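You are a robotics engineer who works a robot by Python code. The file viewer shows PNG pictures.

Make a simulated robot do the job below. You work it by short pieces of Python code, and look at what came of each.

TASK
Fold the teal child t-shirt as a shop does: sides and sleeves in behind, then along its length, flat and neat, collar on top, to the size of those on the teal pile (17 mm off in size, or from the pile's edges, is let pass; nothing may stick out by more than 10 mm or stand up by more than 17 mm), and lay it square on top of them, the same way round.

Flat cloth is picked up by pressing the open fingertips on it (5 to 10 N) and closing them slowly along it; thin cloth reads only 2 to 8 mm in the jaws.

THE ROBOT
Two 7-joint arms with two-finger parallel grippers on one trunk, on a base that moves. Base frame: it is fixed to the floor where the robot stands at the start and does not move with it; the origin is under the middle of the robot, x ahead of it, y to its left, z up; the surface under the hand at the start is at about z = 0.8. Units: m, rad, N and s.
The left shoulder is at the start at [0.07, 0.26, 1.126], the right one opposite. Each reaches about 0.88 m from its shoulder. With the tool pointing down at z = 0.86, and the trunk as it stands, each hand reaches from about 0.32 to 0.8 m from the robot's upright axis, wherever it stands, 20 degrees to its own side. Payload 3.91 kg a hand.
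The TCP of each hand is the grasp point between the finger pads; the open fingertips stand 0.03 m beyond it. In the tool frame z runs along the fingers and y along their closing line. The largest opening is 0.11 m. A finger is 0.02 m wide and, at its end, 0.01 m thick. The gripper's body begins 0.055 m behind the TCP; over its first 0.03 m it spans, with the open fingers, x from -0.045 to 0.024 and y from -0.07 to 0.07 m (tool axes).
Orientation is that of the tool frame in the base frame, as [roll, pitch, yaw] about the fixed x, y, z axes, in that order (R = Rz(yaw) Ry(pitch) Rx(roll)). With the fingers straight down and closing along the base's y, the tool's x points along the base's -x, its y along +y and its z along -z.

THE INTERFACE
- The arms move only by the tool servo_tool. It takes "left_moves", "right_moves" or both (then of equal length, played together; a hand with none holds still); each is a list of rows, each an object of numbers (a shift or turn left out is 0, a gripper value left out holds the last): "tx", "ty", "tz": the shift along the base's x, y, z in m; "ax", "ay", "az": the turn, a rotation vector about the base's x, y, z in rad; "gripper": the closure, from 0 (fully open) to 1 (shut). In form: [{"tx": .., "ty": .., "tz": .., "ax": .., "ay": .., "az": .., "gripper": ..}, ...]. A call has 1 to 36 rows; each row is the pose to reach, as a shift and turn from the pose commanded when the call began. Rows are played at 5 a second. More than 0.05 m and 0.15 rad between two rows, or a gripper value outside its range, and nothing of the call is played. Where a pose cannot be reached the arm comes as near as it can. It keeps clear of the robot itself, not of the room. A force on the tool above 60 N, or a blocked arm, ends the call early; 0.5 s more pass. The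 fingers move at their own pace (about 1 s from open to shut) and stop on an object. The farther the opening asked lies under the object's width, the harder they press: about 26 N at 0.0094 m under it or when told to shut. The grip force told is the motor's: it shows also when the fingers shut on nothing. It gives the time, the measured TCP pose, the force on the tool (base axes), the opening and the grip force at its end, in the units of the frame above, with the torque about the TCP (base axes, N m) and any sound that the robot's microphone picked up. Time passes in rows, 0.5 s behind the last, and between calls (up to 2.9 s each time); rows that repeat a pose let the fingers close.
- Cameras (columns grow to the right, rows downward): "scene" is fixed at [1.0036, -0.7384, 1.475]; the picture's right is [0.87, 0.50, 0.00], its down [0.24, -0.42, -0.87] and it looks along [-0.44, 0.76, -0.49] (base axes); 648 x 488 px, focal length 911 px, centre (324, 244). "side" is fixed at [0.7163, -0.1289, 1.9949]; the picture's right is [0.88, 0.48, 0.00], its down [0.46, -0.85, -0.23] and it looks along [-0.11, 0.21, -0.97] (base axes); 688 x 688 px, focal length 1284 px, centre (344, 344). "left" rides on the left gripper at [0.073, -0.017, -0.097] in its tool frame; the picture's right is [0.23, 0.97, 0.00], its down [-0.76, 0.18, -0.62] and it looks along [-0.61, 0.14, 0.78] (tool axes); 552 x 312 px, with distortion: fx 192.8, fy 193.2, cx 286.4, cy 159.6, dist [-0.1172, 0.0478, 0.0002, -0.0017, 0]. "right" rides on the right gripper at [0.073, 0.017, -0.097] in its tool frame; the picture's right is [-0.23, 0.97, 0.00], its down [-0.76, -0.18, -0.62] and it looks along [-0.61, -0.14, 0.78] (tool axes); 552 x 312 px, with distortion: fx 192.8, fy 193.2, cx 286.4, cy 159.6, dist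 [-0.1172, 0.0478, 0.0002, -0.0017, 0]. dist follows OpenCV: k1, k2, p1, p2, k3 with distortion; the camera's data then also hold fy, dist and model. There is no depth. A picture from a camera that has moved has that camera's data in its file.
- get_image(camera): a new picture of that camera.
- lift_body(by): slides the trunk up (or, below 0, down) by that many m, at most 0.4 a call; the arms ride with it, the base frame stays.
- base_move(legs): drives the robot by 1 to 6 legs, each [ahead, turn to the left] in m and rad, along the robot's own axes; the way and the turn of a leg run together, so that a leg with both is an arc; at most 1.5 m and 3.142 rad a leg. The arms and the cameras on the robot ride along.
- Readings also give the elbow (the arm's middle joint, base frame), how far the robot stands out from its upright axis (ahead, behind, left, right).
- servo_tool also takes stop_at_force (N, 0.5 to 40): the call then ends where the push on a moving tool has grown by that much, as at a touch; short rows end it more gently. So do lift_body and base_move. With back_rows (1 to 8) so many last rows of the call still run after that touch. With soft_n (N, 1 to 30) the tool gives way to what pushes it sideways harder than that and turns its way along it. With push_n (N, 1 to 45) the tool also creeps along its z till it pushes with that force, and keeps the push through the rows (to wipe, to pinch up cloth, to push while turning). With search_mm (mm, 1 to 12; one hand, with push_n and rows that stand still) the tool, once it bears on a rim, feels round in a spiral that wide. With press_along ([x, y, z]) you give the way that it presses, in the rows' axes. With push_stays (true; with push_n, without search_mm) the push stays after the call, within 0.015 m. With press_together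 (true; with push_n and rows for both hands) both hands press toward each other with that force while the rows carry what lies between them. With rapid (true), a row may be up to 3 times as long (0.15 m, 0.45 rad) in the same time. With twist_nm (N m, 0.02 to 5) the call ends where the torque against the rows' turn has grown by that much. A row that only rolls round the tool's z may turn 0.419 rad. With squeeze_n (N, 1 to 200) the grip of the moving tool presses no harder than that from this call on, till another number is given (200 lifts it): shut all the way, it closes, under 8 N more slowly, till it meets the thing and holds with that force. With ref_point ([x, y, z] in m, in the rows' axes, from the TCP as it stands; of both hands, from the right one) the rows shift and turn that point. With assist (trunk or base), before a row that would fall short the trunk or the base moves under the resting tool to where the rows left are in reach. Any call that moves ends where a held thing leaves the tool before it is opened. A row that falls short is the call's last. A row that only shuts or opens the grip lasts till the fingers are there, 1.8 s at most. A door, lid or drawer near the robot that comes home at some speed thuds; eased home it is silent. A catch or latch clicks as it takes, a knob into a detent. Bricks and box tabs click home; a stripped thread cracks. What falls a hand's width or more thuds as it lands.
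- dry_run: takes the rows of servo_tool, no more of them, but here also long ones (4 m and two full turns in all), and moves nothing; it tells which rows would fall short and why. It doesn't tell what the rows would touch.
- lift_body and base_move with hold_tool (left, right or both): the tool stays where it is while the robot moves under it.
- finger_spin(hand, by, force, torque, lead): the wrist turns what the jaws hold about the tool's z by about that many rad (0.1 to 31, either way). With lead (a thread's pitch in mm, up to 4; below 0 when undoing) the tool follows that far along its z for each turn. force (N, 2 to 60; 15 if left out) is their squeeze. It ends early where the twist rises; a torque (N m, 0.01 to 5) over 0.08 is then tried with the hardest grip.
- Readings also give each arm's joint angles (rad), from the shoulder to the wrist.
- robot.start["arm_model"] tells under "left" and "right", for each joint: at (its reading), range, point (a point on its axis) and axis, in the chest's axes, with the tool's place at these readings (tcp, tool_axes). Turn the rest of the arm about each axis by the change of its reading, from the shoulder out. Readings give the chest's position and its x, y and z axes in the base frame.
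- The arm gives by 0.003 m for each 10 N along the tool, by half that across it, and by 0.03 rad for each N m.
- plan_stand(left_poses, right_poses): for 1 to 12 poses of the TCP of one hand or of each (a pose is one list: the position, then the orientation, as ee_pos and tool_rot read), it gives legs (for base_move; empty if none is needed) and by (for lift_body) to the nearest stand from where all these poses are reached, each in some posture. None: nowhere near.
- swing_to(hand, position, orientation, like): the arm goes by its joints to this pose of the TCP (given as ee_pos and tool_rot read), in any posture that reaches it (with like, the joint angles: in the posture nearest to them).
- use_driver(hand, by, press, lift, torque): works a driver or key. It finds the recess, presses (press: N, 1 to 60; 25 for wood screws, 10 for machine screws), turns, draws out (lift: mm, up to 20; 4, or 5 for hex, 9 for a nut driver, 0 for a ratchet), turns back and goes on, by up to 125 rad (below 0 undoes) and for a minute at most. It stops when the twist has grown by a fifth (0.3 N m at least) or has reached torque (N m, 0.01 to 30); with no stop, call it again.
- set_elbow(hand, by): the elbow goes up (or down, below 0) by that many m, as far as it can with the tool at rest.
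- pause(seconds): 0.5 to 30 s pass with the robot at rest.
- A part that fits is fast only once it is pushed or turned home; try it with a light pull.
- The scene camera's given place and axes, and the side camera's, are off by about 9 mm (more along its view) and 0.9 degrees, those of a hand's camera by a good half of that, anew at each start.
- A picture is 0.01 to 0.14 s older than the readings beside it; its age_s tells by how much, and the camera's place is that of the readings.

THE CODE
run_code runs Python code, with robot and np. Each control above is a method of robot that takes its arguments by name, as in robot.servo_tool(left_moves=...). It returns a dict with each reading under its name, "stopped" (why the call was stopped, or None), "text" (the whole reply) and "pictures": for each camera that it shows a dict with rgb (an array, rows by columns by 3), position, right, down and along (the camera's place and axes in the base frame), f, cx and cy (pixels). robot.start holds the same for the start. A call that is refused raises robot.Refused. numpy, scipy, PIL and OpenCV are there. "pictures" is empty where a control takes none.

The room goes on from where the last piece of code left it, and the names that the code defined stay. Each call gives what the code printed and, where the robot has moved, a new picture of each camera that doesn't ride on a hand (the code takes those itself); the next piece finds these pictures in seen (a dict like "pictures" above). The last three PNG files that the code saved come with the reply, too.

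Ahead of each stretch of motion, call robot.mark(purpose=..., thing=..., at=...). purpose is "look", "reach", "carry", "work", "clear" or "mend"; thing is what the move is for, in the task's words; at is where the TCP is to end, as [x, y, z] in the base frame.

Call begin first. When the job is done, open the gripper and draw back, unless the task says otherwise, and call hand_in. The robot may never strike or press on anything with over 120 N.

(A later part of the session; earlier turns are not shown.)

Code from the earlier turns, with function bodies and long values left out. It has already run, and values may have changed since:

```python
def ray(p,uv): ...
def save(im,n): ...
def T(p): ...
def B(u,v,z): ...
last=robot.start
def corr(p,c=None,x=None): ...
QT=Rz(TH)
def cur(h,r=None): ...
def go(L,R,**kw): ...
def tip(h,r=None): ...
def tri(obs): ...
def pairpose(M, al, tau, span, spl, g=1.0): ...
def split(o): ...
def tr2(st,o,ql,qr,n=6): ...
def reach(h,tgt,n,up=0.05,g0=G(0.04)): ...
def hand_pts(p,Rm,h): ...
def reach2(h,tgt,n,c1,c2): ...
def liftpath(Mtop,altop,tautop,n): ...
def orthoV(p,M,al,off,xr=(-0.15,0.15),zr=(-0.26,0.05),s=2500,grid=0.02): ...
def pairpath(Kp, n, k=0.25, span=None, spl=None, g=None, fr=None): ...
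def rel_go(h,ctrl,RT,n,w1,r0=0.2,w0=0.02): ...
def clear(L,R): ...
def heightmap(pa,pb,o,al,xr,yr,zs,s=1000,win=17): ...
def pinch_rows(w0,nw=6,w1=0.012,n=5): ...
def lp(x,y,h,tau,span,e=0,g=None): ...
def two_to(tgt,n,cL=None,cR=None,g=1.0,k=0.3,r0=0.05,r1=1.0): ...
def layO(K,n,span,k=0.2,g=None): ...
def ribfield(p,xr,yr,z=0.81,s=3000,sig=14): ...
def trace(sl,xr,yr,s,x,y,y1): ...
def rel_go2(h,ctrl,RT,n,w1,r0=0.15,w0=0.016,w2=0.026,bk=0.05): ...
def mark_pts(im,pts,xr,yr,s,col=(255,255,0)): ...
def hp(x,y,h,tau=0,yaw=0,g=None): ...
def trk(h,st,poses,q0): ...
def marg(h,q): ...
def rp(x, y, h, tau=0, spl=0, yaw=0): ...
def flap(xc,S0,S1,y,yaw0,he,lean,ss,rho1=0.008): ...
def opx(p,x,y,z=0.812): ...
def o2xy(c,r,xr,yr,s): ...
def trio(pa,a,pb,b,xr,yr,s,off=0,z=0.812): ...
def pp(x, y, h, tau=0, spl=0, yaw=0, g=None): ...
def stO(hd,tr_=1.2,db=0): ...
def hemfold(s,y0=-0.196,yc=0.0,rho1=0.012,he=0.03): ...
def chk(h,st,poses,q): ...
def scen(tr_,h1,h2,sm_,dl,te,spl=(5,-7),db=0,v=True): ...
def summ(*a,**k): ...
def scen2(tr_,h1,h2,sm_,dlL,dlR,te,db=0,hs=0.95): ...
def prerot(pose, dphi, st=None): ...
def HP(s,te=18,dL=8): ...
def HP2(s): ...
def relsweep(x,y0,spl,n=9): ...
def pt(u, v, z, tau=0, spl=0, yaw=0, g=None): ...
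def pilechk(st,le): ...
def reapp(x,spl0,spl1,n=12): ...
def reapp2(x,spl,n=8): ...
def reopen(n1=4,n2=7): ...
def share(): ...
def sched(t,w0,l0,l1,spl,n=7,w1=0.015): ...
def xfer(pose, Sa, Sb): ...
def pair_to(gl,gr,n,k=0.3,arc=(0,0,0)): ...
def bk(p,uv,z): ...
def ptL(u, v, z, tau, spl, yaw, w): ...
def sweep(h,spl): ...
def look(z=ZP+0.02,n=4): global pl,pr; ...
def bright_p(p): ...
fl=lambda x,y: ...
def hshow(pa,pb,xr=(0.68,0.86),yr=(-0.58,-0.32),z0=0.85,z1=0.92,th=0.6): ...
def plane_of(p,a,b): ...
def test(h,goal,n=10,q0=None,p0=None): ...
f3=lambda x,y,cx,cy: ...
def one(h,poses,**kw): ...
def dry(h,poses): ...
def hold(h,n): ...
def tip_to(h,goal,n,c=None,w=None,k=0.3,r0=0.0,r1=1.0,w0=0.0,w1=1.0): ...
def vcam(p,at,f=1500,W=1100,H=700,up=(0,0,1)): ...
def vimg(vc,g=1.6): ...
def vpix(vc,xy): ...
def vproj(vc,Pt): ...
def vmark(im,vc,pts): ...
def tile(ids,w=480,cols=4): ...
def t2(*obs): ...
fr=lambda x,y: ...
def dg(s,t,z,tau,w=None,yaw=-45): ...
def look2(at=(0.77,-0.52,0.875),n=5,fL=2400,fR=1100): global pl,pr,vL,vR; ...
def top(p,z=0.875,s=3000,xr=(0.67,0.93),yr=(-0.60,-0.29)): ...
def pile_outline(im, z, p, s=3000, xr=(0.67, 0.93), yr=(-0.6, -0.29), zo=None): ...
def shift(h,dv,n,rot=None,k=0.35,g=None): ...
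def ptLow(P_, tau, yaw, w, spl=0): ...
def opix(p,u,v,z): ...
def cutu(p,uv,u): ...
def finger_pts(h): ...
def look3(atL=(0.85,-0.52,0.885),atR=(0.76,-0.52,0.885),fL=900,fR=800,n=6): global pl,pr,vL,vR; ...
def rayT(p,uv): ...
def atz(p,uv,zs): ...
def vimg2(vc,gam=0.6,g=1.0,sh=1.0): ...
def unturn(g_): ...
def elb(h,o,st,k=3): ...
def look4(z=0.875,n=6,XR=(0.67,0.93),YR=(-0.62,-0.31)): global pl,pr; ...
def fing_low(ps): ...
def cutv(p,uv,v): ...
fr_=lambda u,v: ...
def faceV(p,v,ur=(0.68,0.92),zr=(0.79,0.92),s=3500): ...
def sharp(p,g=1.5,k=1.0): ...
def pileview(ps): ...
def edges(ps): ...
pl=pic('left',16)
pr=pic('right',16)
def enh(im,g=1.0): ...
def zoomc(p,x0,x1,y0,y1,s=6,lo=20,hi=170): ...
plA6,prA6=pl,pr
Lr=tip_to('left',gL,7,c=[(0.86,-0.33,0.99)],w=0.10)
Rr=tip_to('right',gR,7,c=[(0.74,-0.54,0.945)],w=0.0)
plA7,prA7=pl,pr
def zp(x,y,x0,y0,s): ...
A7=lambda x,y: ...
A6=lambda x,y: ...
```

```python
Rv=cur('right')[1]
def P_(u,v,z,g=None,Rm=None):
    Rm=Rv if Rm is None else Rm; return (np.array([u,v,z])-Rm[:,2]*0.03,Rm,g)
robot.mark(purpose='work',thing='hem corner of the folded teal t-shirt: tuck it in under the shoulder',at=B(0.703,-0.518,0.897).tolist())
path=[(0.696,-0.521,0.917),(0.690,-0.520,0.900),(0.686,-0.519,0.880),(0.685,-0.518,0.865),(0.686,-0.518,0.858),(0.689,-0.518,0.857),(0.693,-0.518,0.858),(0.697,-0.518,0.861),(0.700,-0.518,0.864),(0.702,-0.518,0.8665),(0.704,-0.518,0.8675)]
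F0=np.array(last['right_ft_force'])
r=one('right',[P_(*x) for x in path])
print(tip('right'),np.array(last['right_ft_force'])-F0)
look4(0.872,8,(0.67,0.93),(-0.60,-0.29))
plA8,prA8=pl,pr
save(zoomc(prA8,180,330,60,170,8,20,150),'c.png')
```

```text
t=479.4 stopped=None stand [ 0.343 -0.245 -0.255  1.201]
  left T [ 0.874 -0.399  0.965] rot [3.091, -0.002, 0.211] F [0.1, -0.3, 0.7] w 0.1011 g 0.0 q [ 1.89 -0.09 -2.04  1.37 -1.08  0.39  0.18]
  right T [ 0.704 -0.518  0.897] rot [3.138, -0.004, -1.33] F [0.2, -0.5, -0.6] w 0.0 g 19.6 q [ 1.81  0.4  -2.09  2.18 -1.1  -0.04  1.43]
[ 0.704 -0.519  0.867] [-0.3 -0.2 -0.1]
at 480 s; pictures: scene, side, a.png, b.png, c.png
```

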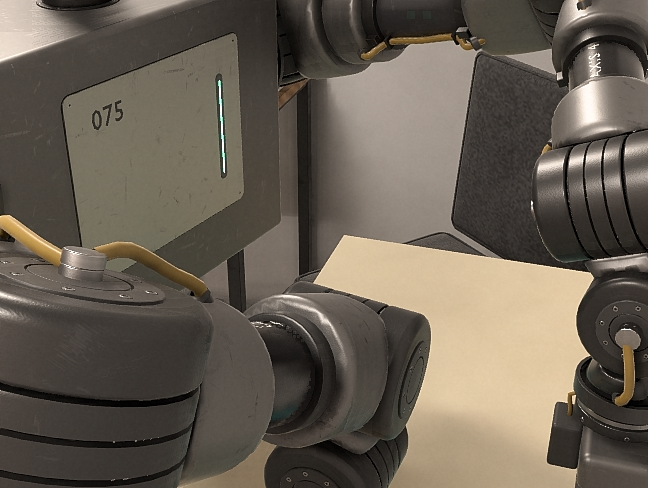

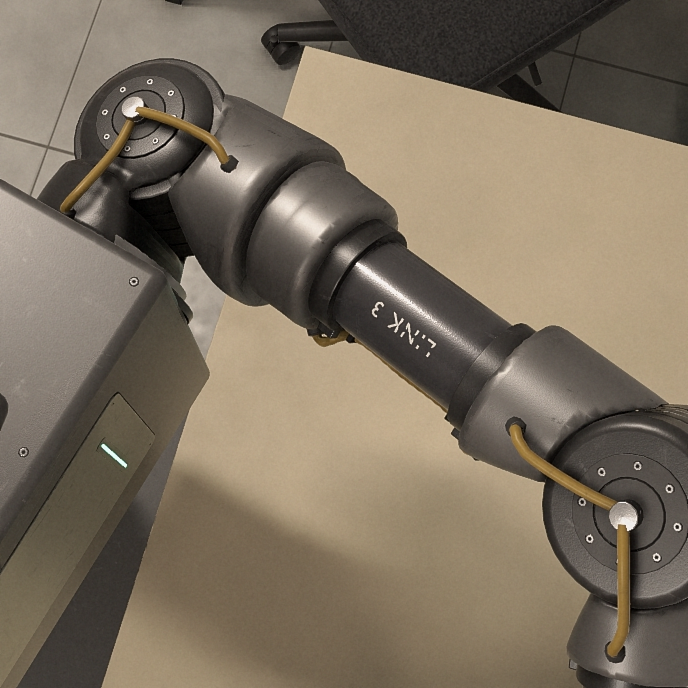

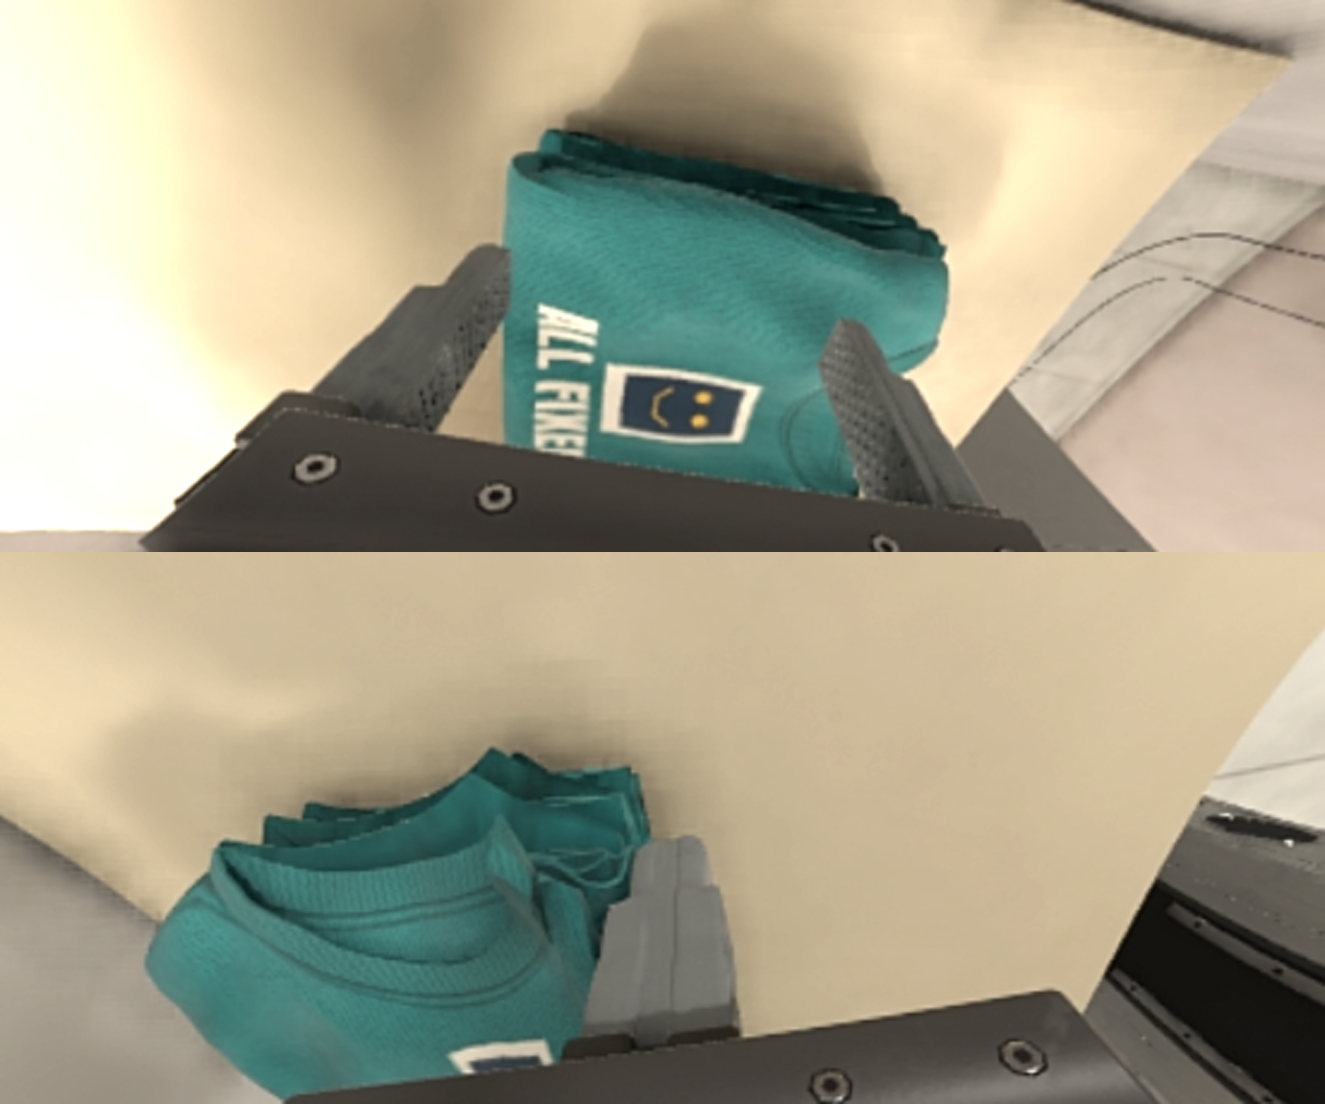

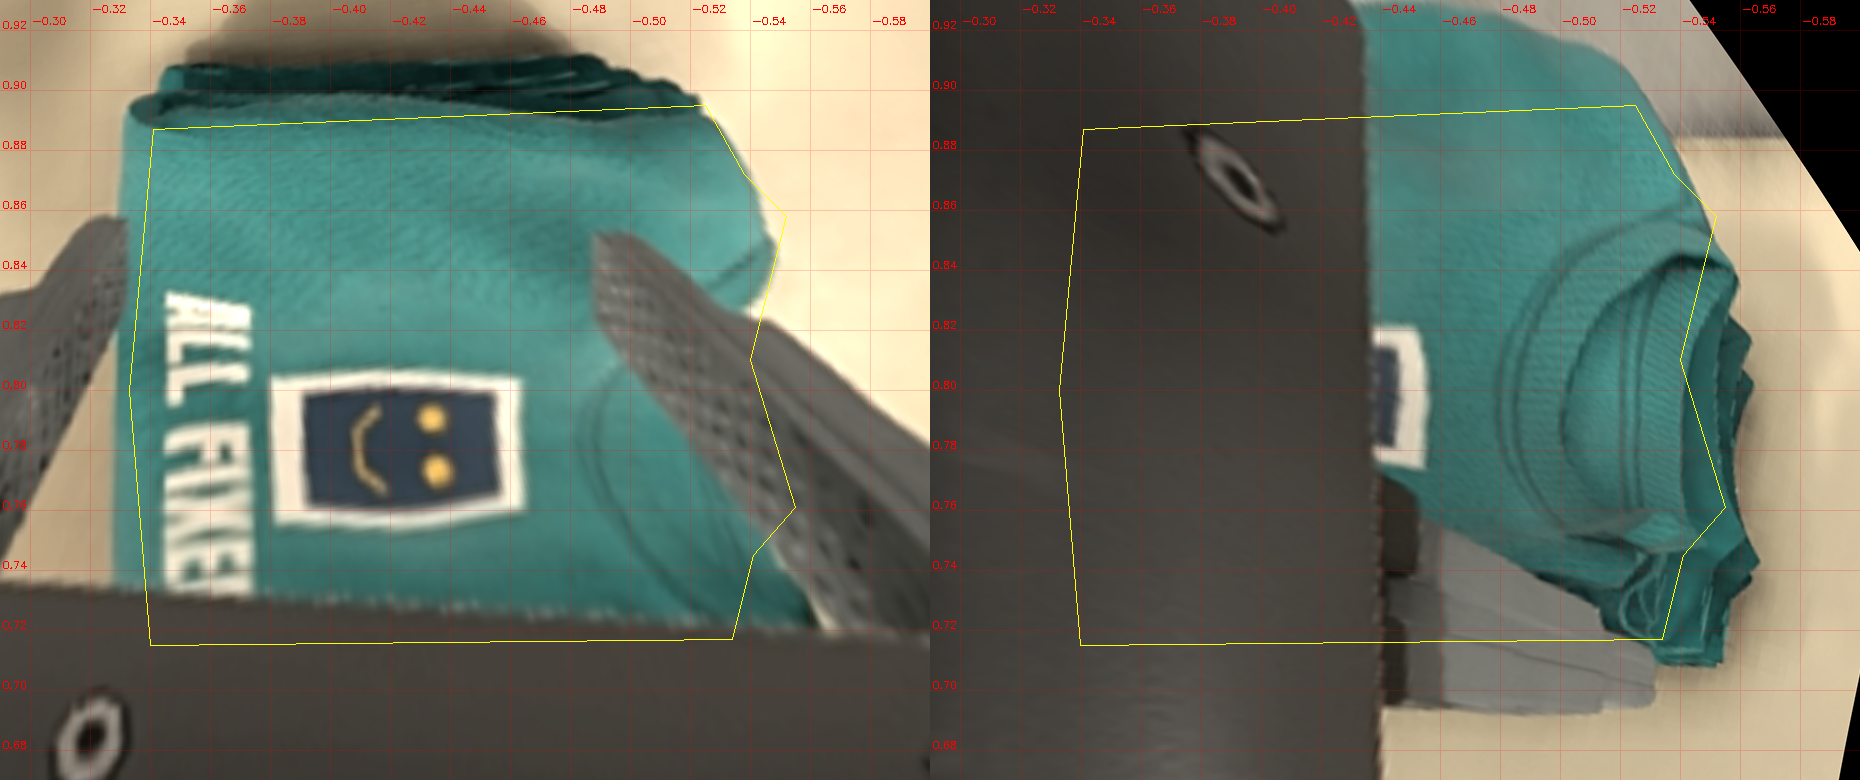

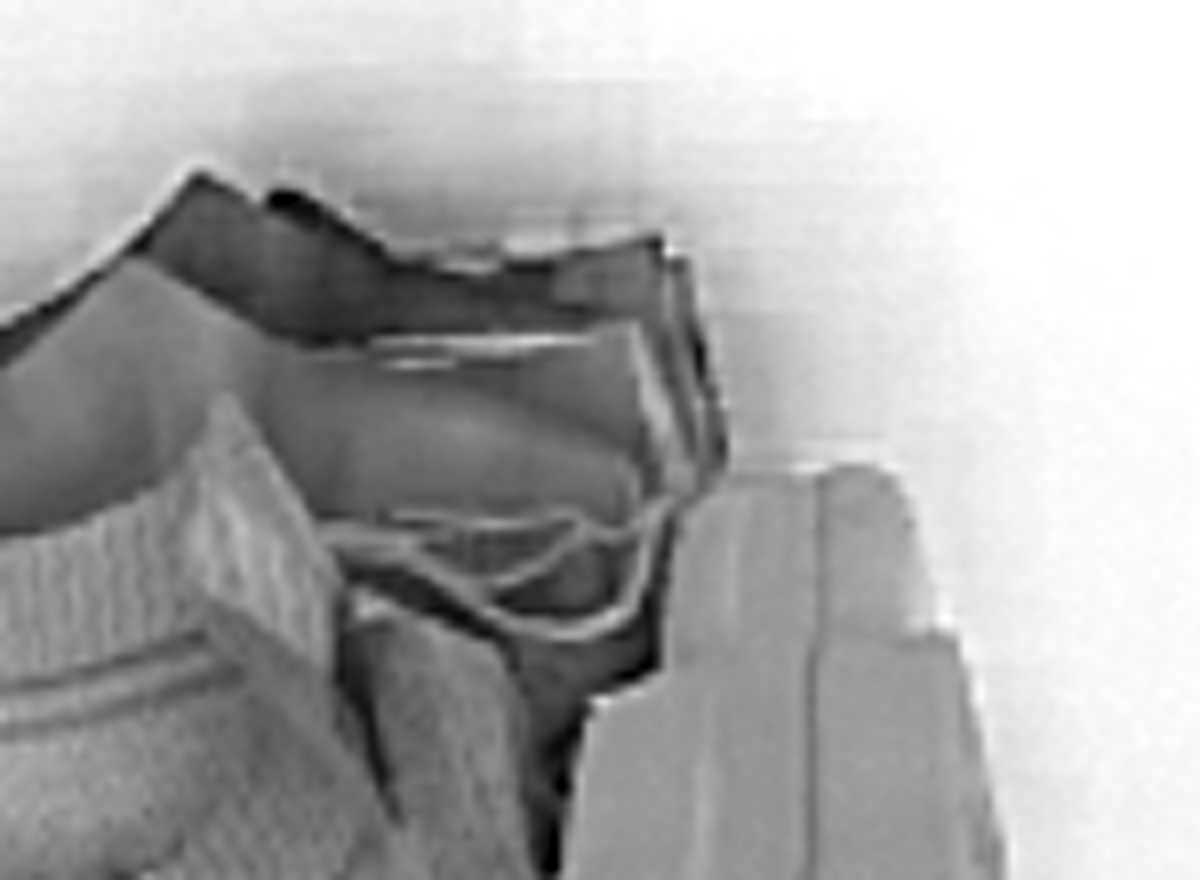

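```python
path=[(0.706,-0.518,0.868),(0.708,-0.518,0.8685),(0.7095,-0.518,0.869),(0.7095,-0.518,0.869),(0.707,-0.519,0.869),(0.701,-0.521,0.870),(0.696,-0.527,0.874),(0.694,-0.537,0.882),(0.695,-0.548,0.889),(0.697,-0.555,0.892)]
r=one('right',[P_(*x) for x in path])
print(tip('right'),np.array(last['right_ft_force'])-F0)
look4(0.872,8,(0.67,0.93),(-0.60,-0.29))
plA9,prA9=pl,pr
save(zoomc(prA9,180,330,80,200,8,20,150),'c.png')
```

```text
t=481.9 stopped=None stand [ 0.343 -0.245 -0.255  1.201]
  left T [ 0.874 -0.399  0.965] rot [3.091, -0.002, 0.211] F [0.0, -0.3, 0.6] w 0.1011 g 0.0 q [ 1.89 -0.09 -2.04  1.37 -1.08  0.39  0.18]
  right T [ 0.697 -0.555  0.922] rot [-3.136, 0.0, -1.33] F [0.2, -0.3, -0.4] w 0.0 g 19.7 q [ 1.87  0.52 -2.08  2.22 -1.13 -0.    1.36]
[ 0.697 -0.555  0.892] [-0.3  0.   0.1]
at 482 s; pictures: scene, side, a.png, b.png, c.png
```

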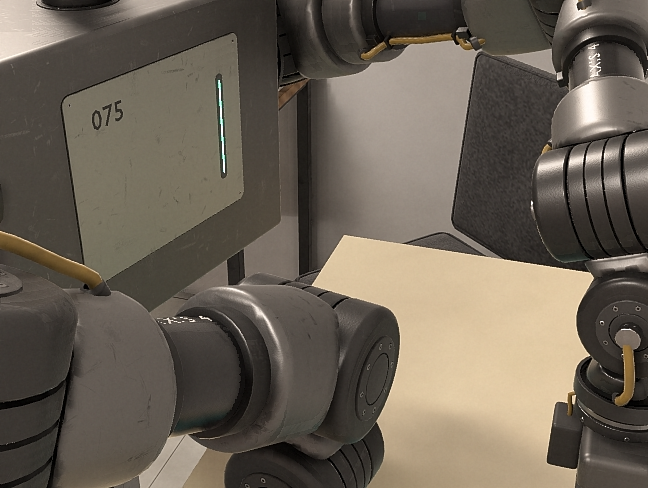

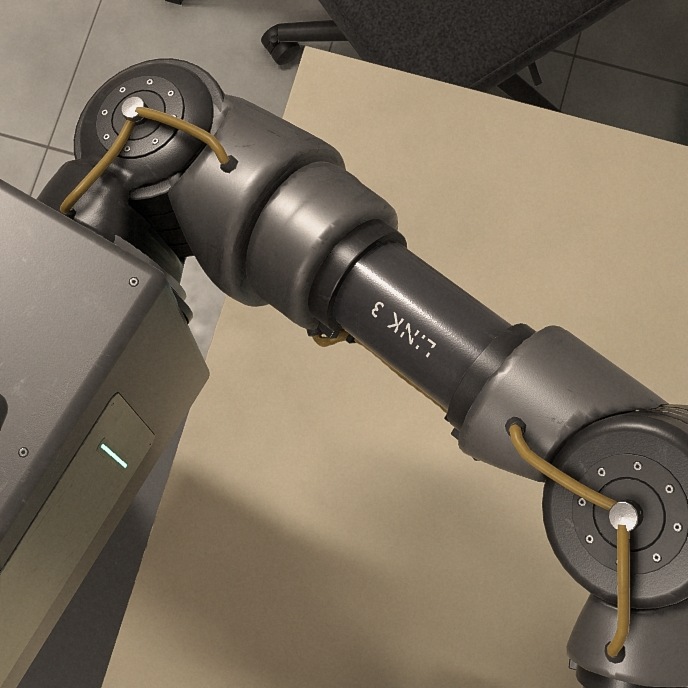

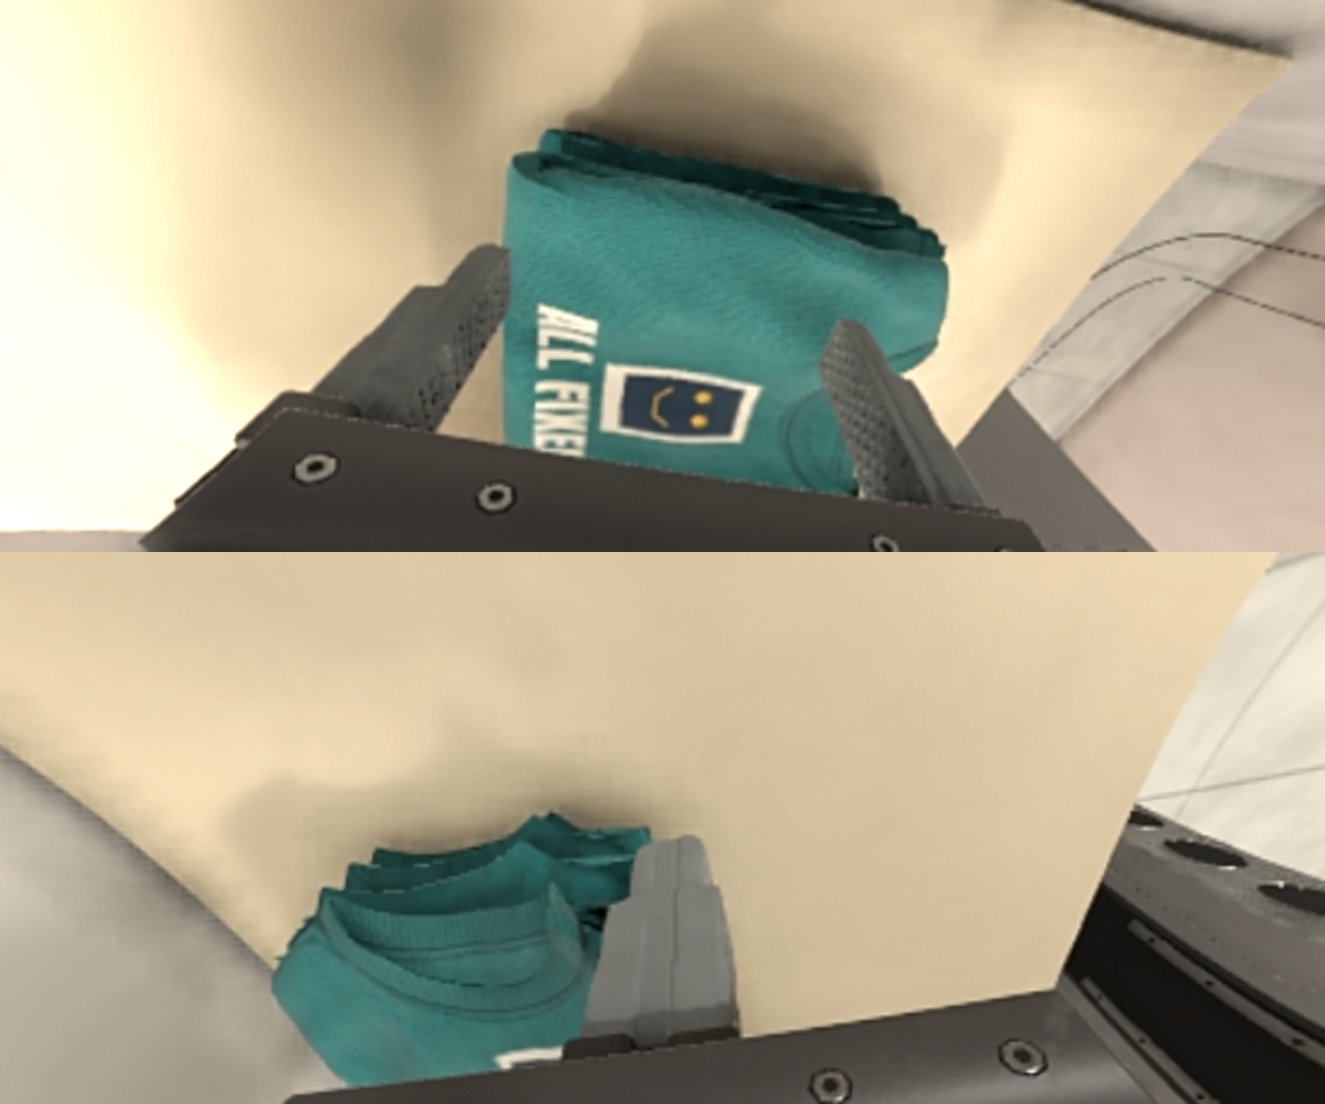

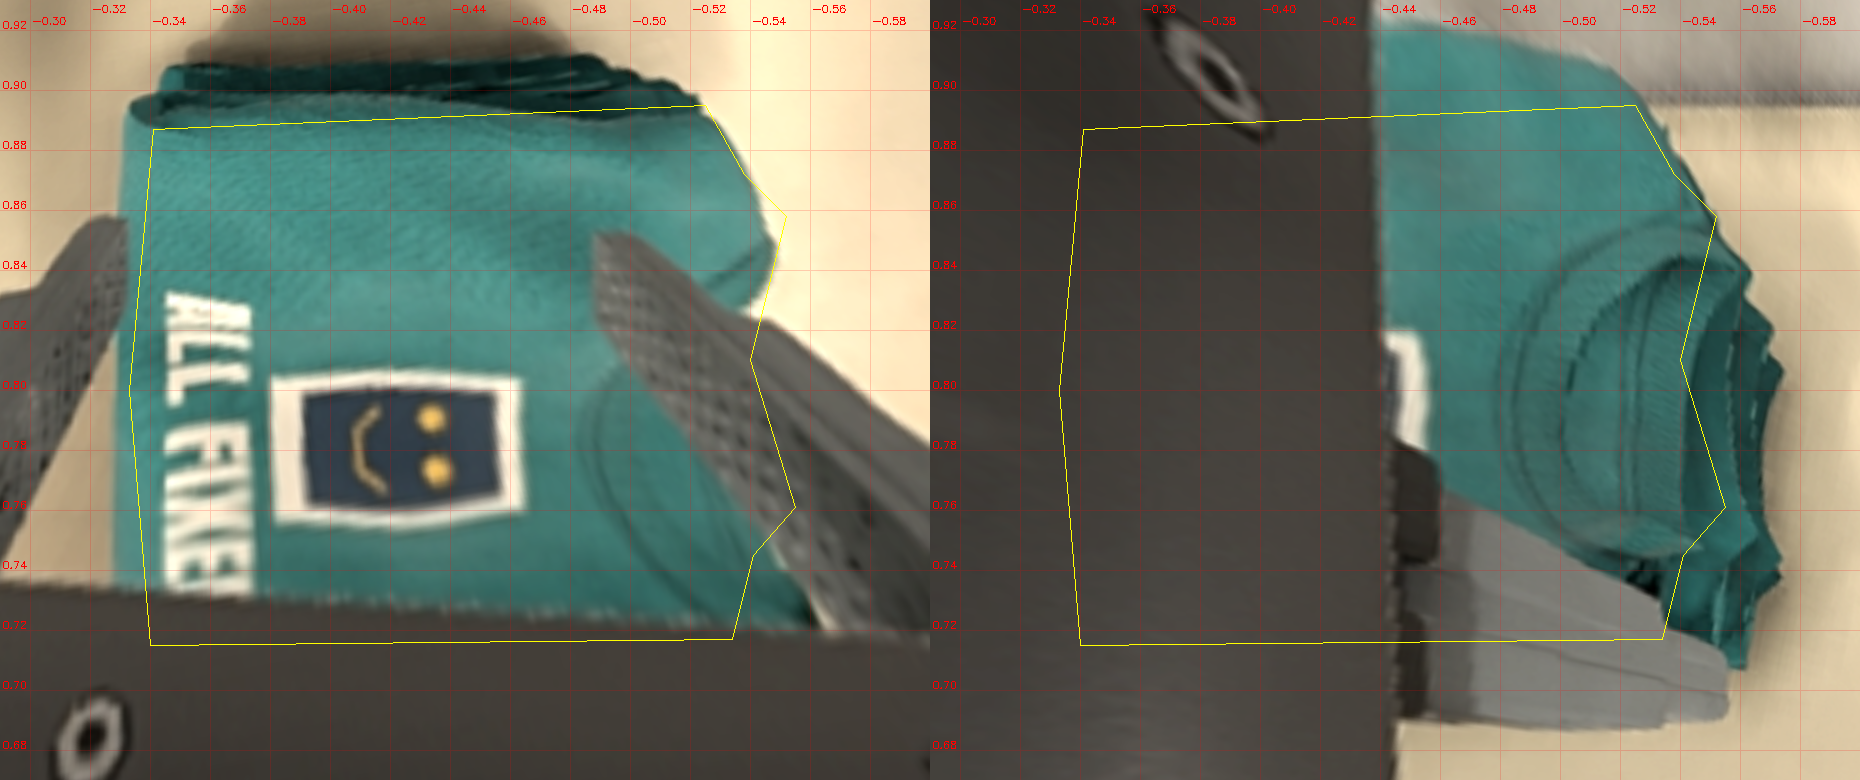

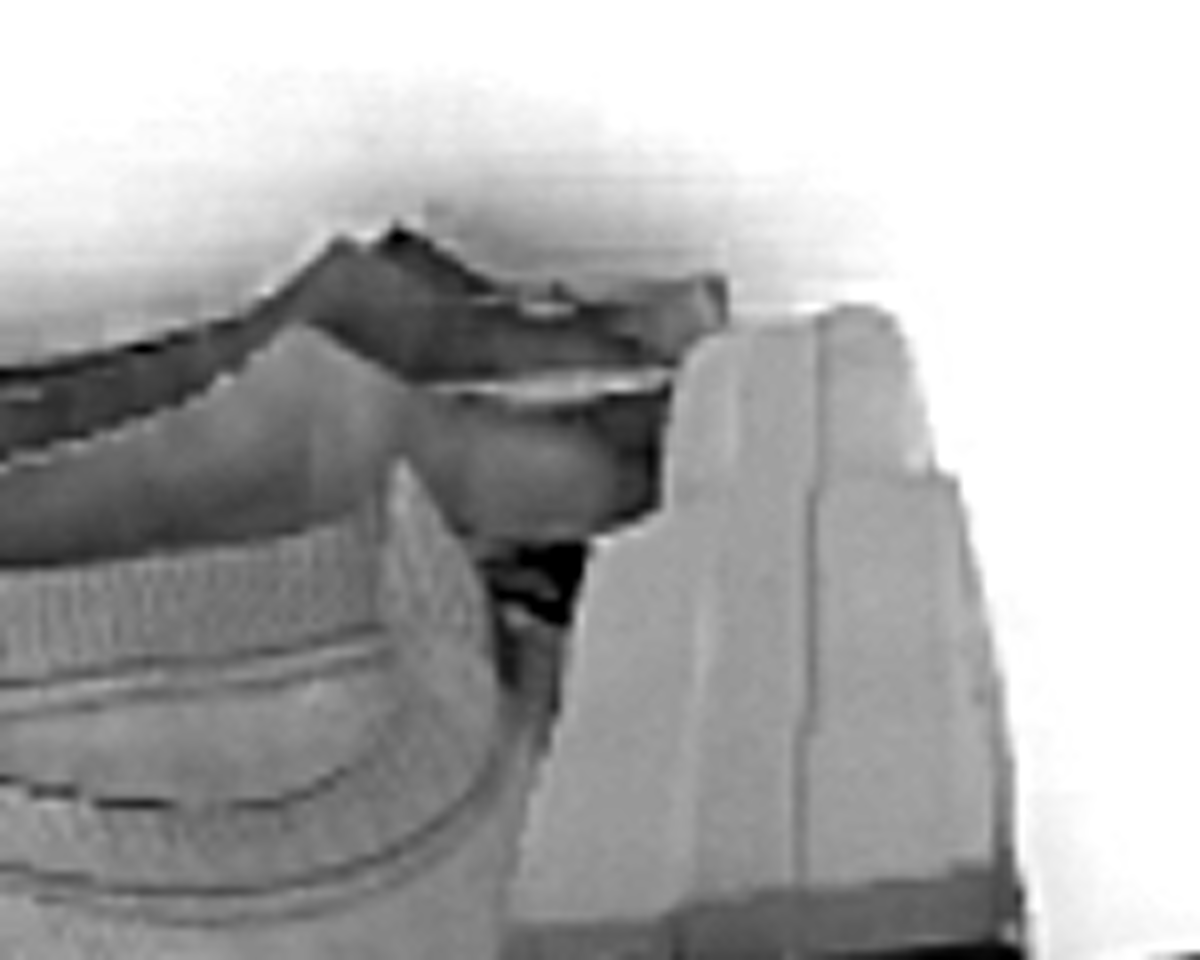

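```python
robot.mark(purpose='reach',thing='hem of the folded teal t-shirt under the collar',at=B(0.765,-0.562,0.935).tolist())
r=one('right',tip_to('right',P_(0.766,-0.562,0.905),5,c=[(0.72,-0.568,0.908)]))
look4(0.872,10,(0.67,0.93),(-0.60,-0.29))
plA10,prA10=pl,pr
save(zoomc(prA10,230,400,90,210,7,15,150),'c.png')
```

```text
t=483.3 stopped=None stand [ 0.343 -0.245 -0.255  1.201]
  left T [ 0.874 -0.399  0.965] rot [3.091, -0.002, 0.211] F [0.1, -0.3, 0.7] w 0.1011 g 0.1 q [ 1.89 -0.09 -2.04  1.37 -1.08  0.4   0.18]
  right T [ 0.766 -0.561  0.935] rot [3.136, -0.002, -1.33] F [0.3, -0.1, -0.8] w 0.0 g 19.7 q [ 1.89  0.45 -2.08  1.95 -1.13  0.14  1.17]
at 483 s; pictures: scene, side, a.png, b.png, c.png
```

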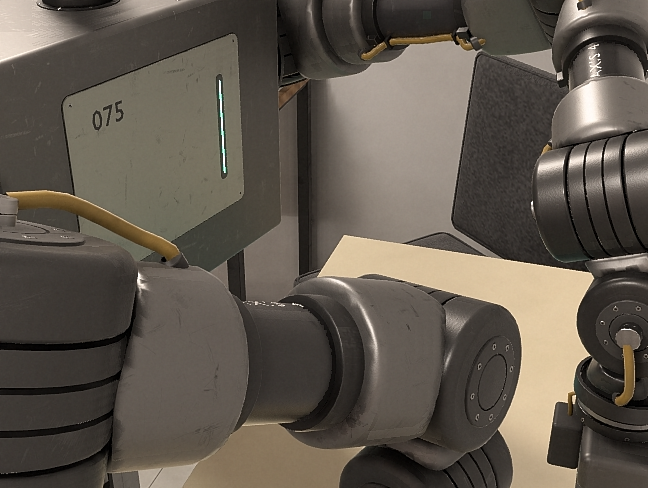

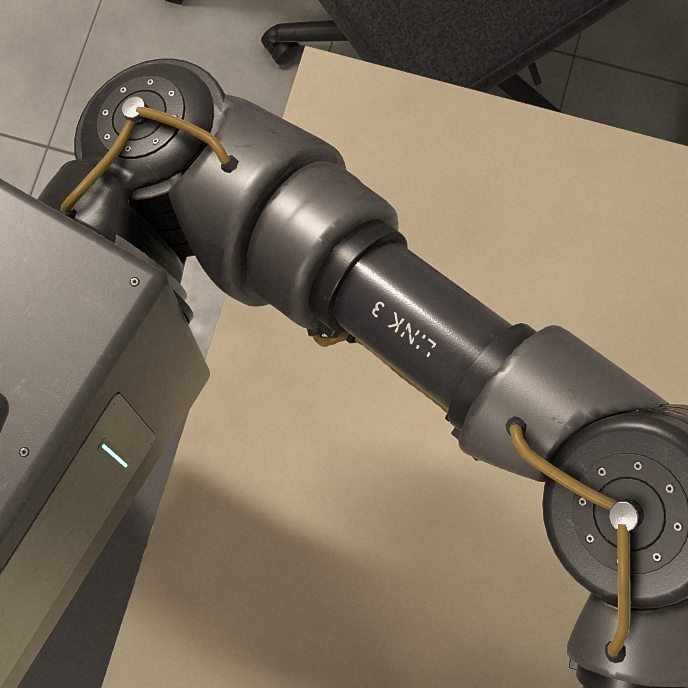

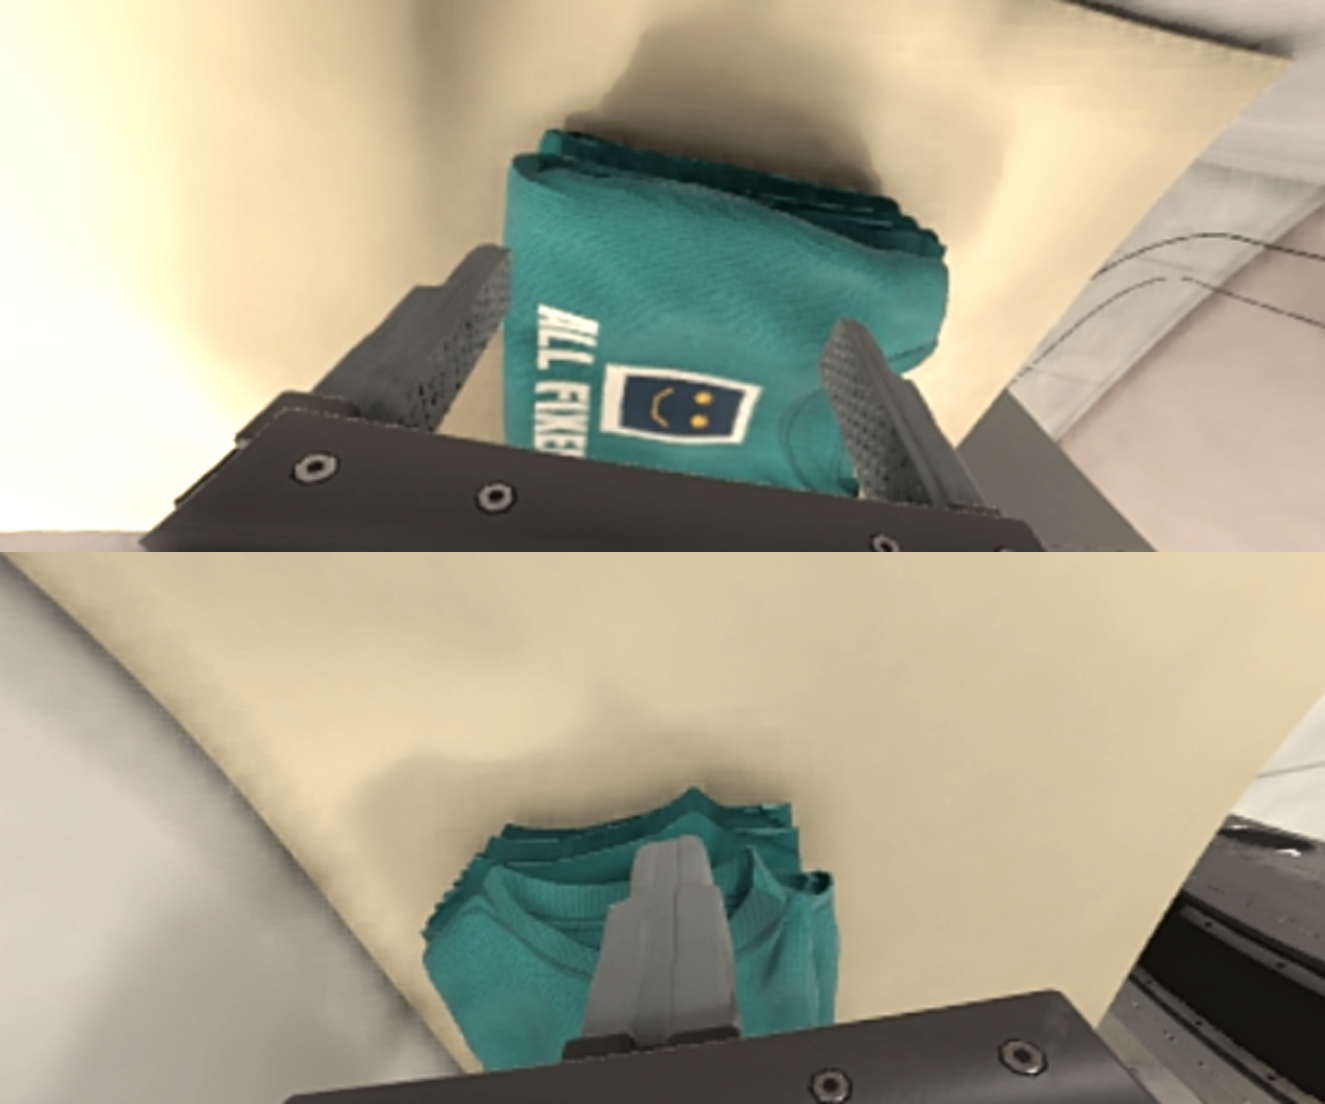

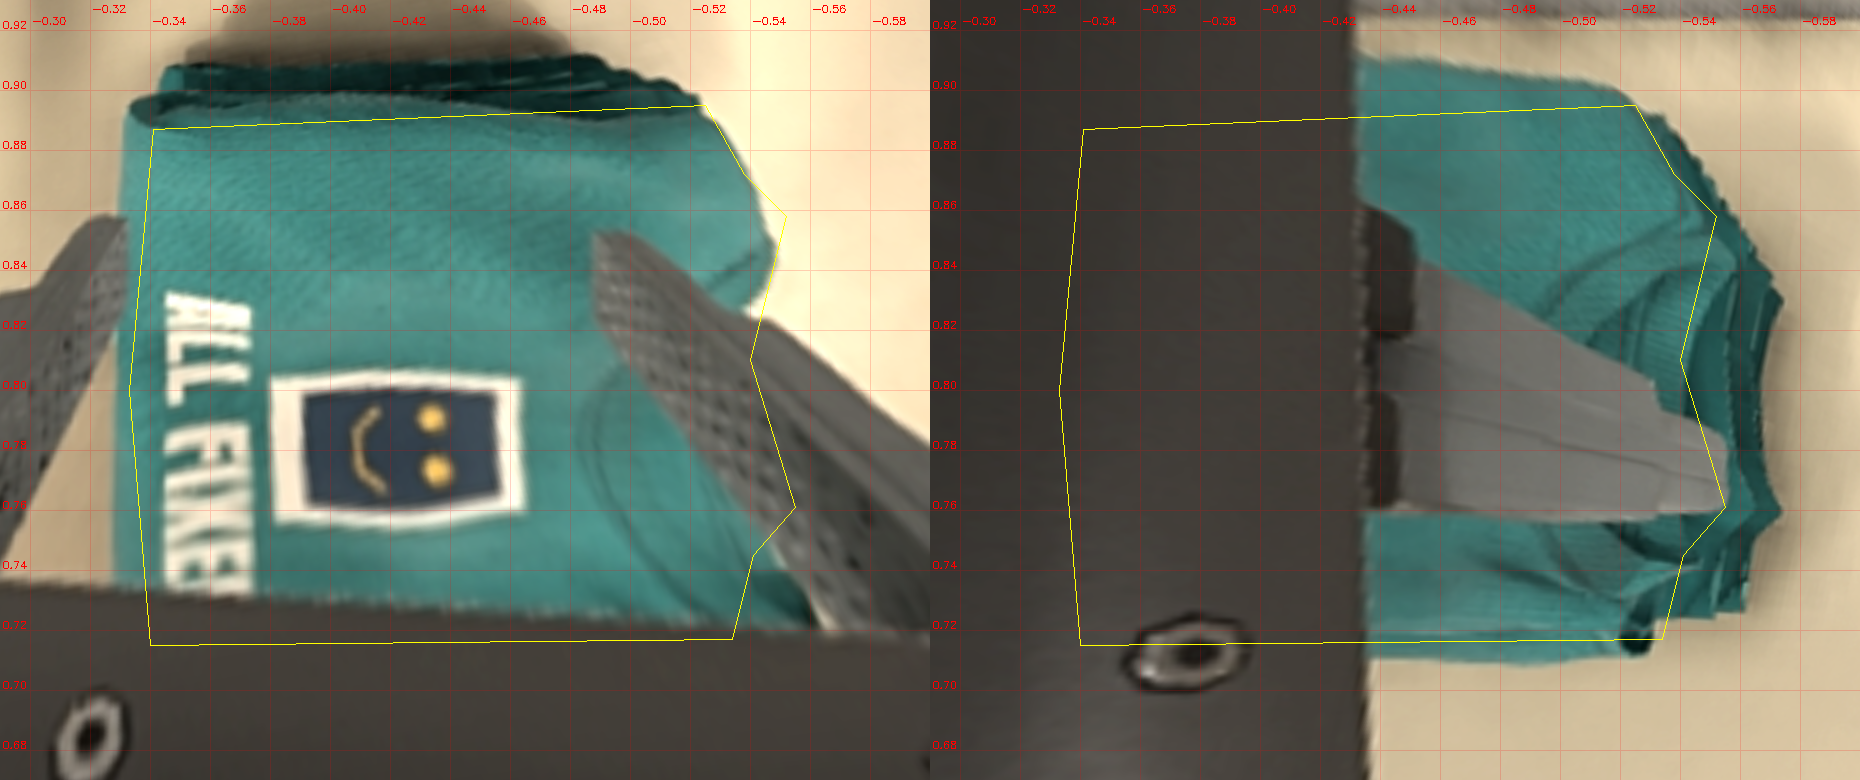

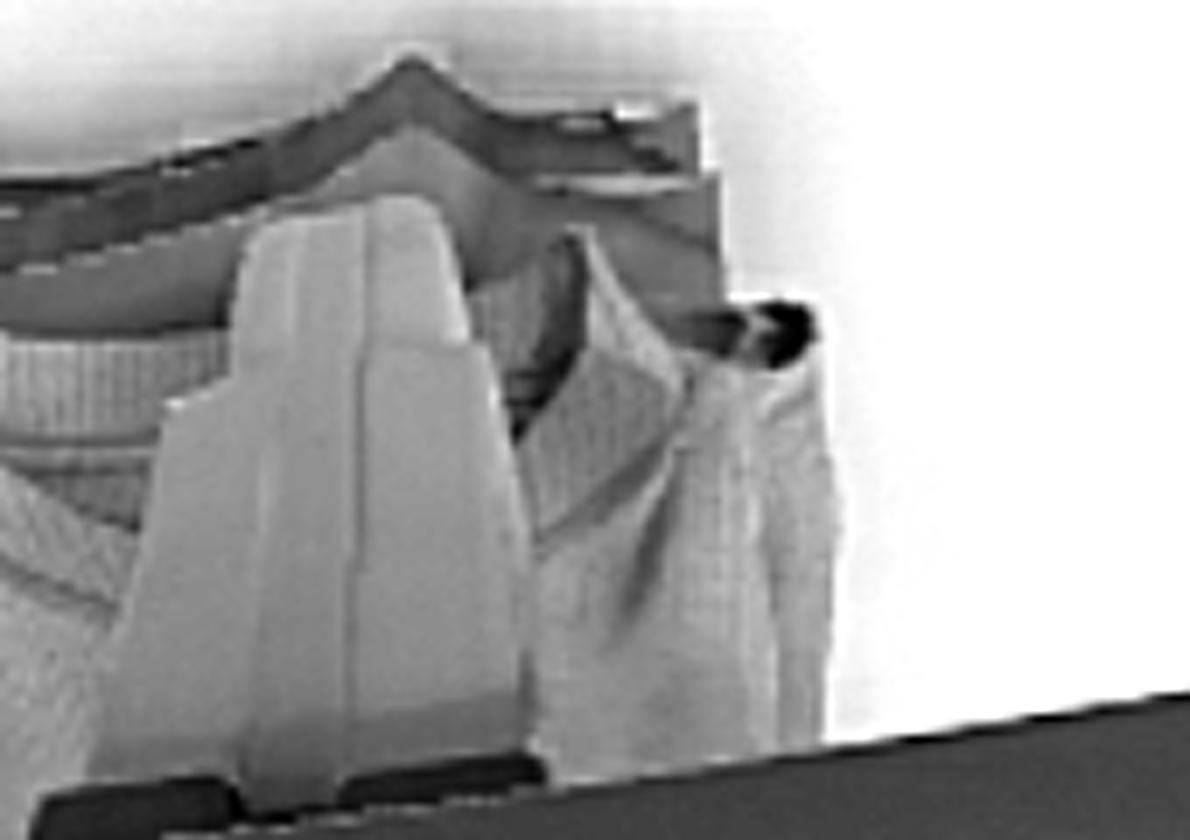

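```python
A9=lambda x,y:(prA9,zp(x,y,180,80,8)); A10=lambda x,y:(prA10,zp(x,y,230,90,7))
for n,p9,p10 in [('near collar tip',(402,458),(585,228)),('collar base',(500,690),(683,388)),('pile top collar tip',(300,325),(415,130)),('pile bottom corner',(725,277),(695,103))]:
    print(n,t2(A9(*p9),A10(*p10)))
def onz(p,uv,z):
    q=corr(p); dd=ray(q,np.array(uv,float))[0]; return T(q['position']+dd*(z-q['position'][2])/dd[2]).round(4)
def onv(p,uv,v):
    q=corr(p); dd=QT.T@ray(q,np.array(uv,float))[0]; c=T(q['position']); return (c+dd*(v-c[1])/dd[1]).round(4)
for n,xy in [('loop bottom',(780,302)),('loop out',(818,320)),('loop top',(770,368)),('edge mid',(843,520)),('edge low',(825,730)),('shoulder edge',(755,450)),('sh edge low',(778,730))]:
    print(n,[onz(*A10(*xy),z) for z in (0.866,0.878,0.89)],onv(*A10(*xy),-0.529))
```

```text
near collar tip (array([ 0.742, -0.553,  0.883]), [0.1, -0.1])
collar base (array([ 0.734, -0.537,  0.901]), [-0.4, 0.4])
pile top collar tip (array([ 0.762, -0.556,  0.852]), [0.2, -0.1])
pile bottom corner (array([ 0.718, -0.536,  0.815]), [0.0, -0.0])
loop bottom [array([ 0.715, -0.527,  0.866]), array([ 0.718, -0.534,  0.878]), array([ 0.72 , -0.542,  0.89 ])] [ 0.716 -0.529  0.87 ]
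loop out [array([ 0.71 , -0.523,  0.866]), array([ 0.713, -0.531,  0.878]), array([ 0.716, -0.539,  0.89 ])] [ 0.712 -0.529  0.876]
loop top [array([ 0.717, -0.516,  0.866]), array([ 0.719, -0.524,  0.878]), array([ 0.722, -0.533,  0.89 ])] [ 0.721 -0.529  0.885]
edge mid [array([ 0.706, -0.484,  0.866]), array([ 0.709, -0.495,  0.878]), array([ 0.712, -0.506,  0.89 ])] [ 0.719 -0.529  0.916]
edge low [array([ 0.709, -0.433,  0.866]), array([ 0.712, -0.448,  0.878]), array([ 0.715, -0.462,  0.89 ])] [ 0.728 -0.529  0.945]
shoulder edge [array([ 0.72 , -0.501,  0.866]), array([ 0.722, -0.51 ,  0.878]), array([ 0.724, -0.52 ,  0.89 ])] [ 0.726 -0.529  0.901]
sh edge low [array([ 0.718, -0.435,  0.866]), array([ 0.72 , -0.45 ,  0.878]), array([ 0.722, -0.464,  0.89 ])] [ 0.733 -0.529  0.945]
at 483 s; pictures: none, as the robot has not moved
```

```python
robot.mark(purpose='reach',thing="hem's folded-in side of the teal t-shirt, under the neckline",at=B(0.762,-0.530,0.899).tolist())
path=[(0.765,-0.563,0.898),(0.763,-0.564,0.885),(0.762,-0.563,0.874),(0.762,-0.559,0.871),(0.762,-0.553,0.871),(0.762,-0.547,0.872),(0.762,-0.542,0.876),(0.762,-0.537,0.879),(0.762,-0.532,0.880),(0.762,-0.530,0.879)]
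r=one('right',[P_(*x) for x in path])
F0=np.array(last['right_ft_force'])
look4(0.875,6,(0.67,0.93),(-0.60,-0.29))
plA11,prA11=pl,pr
save(zoomc(prA11,190,400,60,200,6,15,150),'c.png')
```

```text
t=485.6 stopped=None stand [ 0.343 -0.245 -0.255  1.2  ]
  left T [ 0.874 -0.399  0.965] rot [3.091, -0.002, 0.211] F [-0.1, -0.2, 0.8] w 0.1011 g 0.0 q [ 1.89 -0.09 -2.04  1.37 -1.08  0.4   0.18]
  right T [ 0.762 -0.53   0.909] rot [3.14, -0.003, -1.33] F [0.3, -0.5, -0.4] w 0.0 g 19.9 q [ 1.83  0.38 -2.08  1.96 -1.1   0.08  1.25]
at 487 s; pictures: scene, side, a.png, b.png, c.png
```

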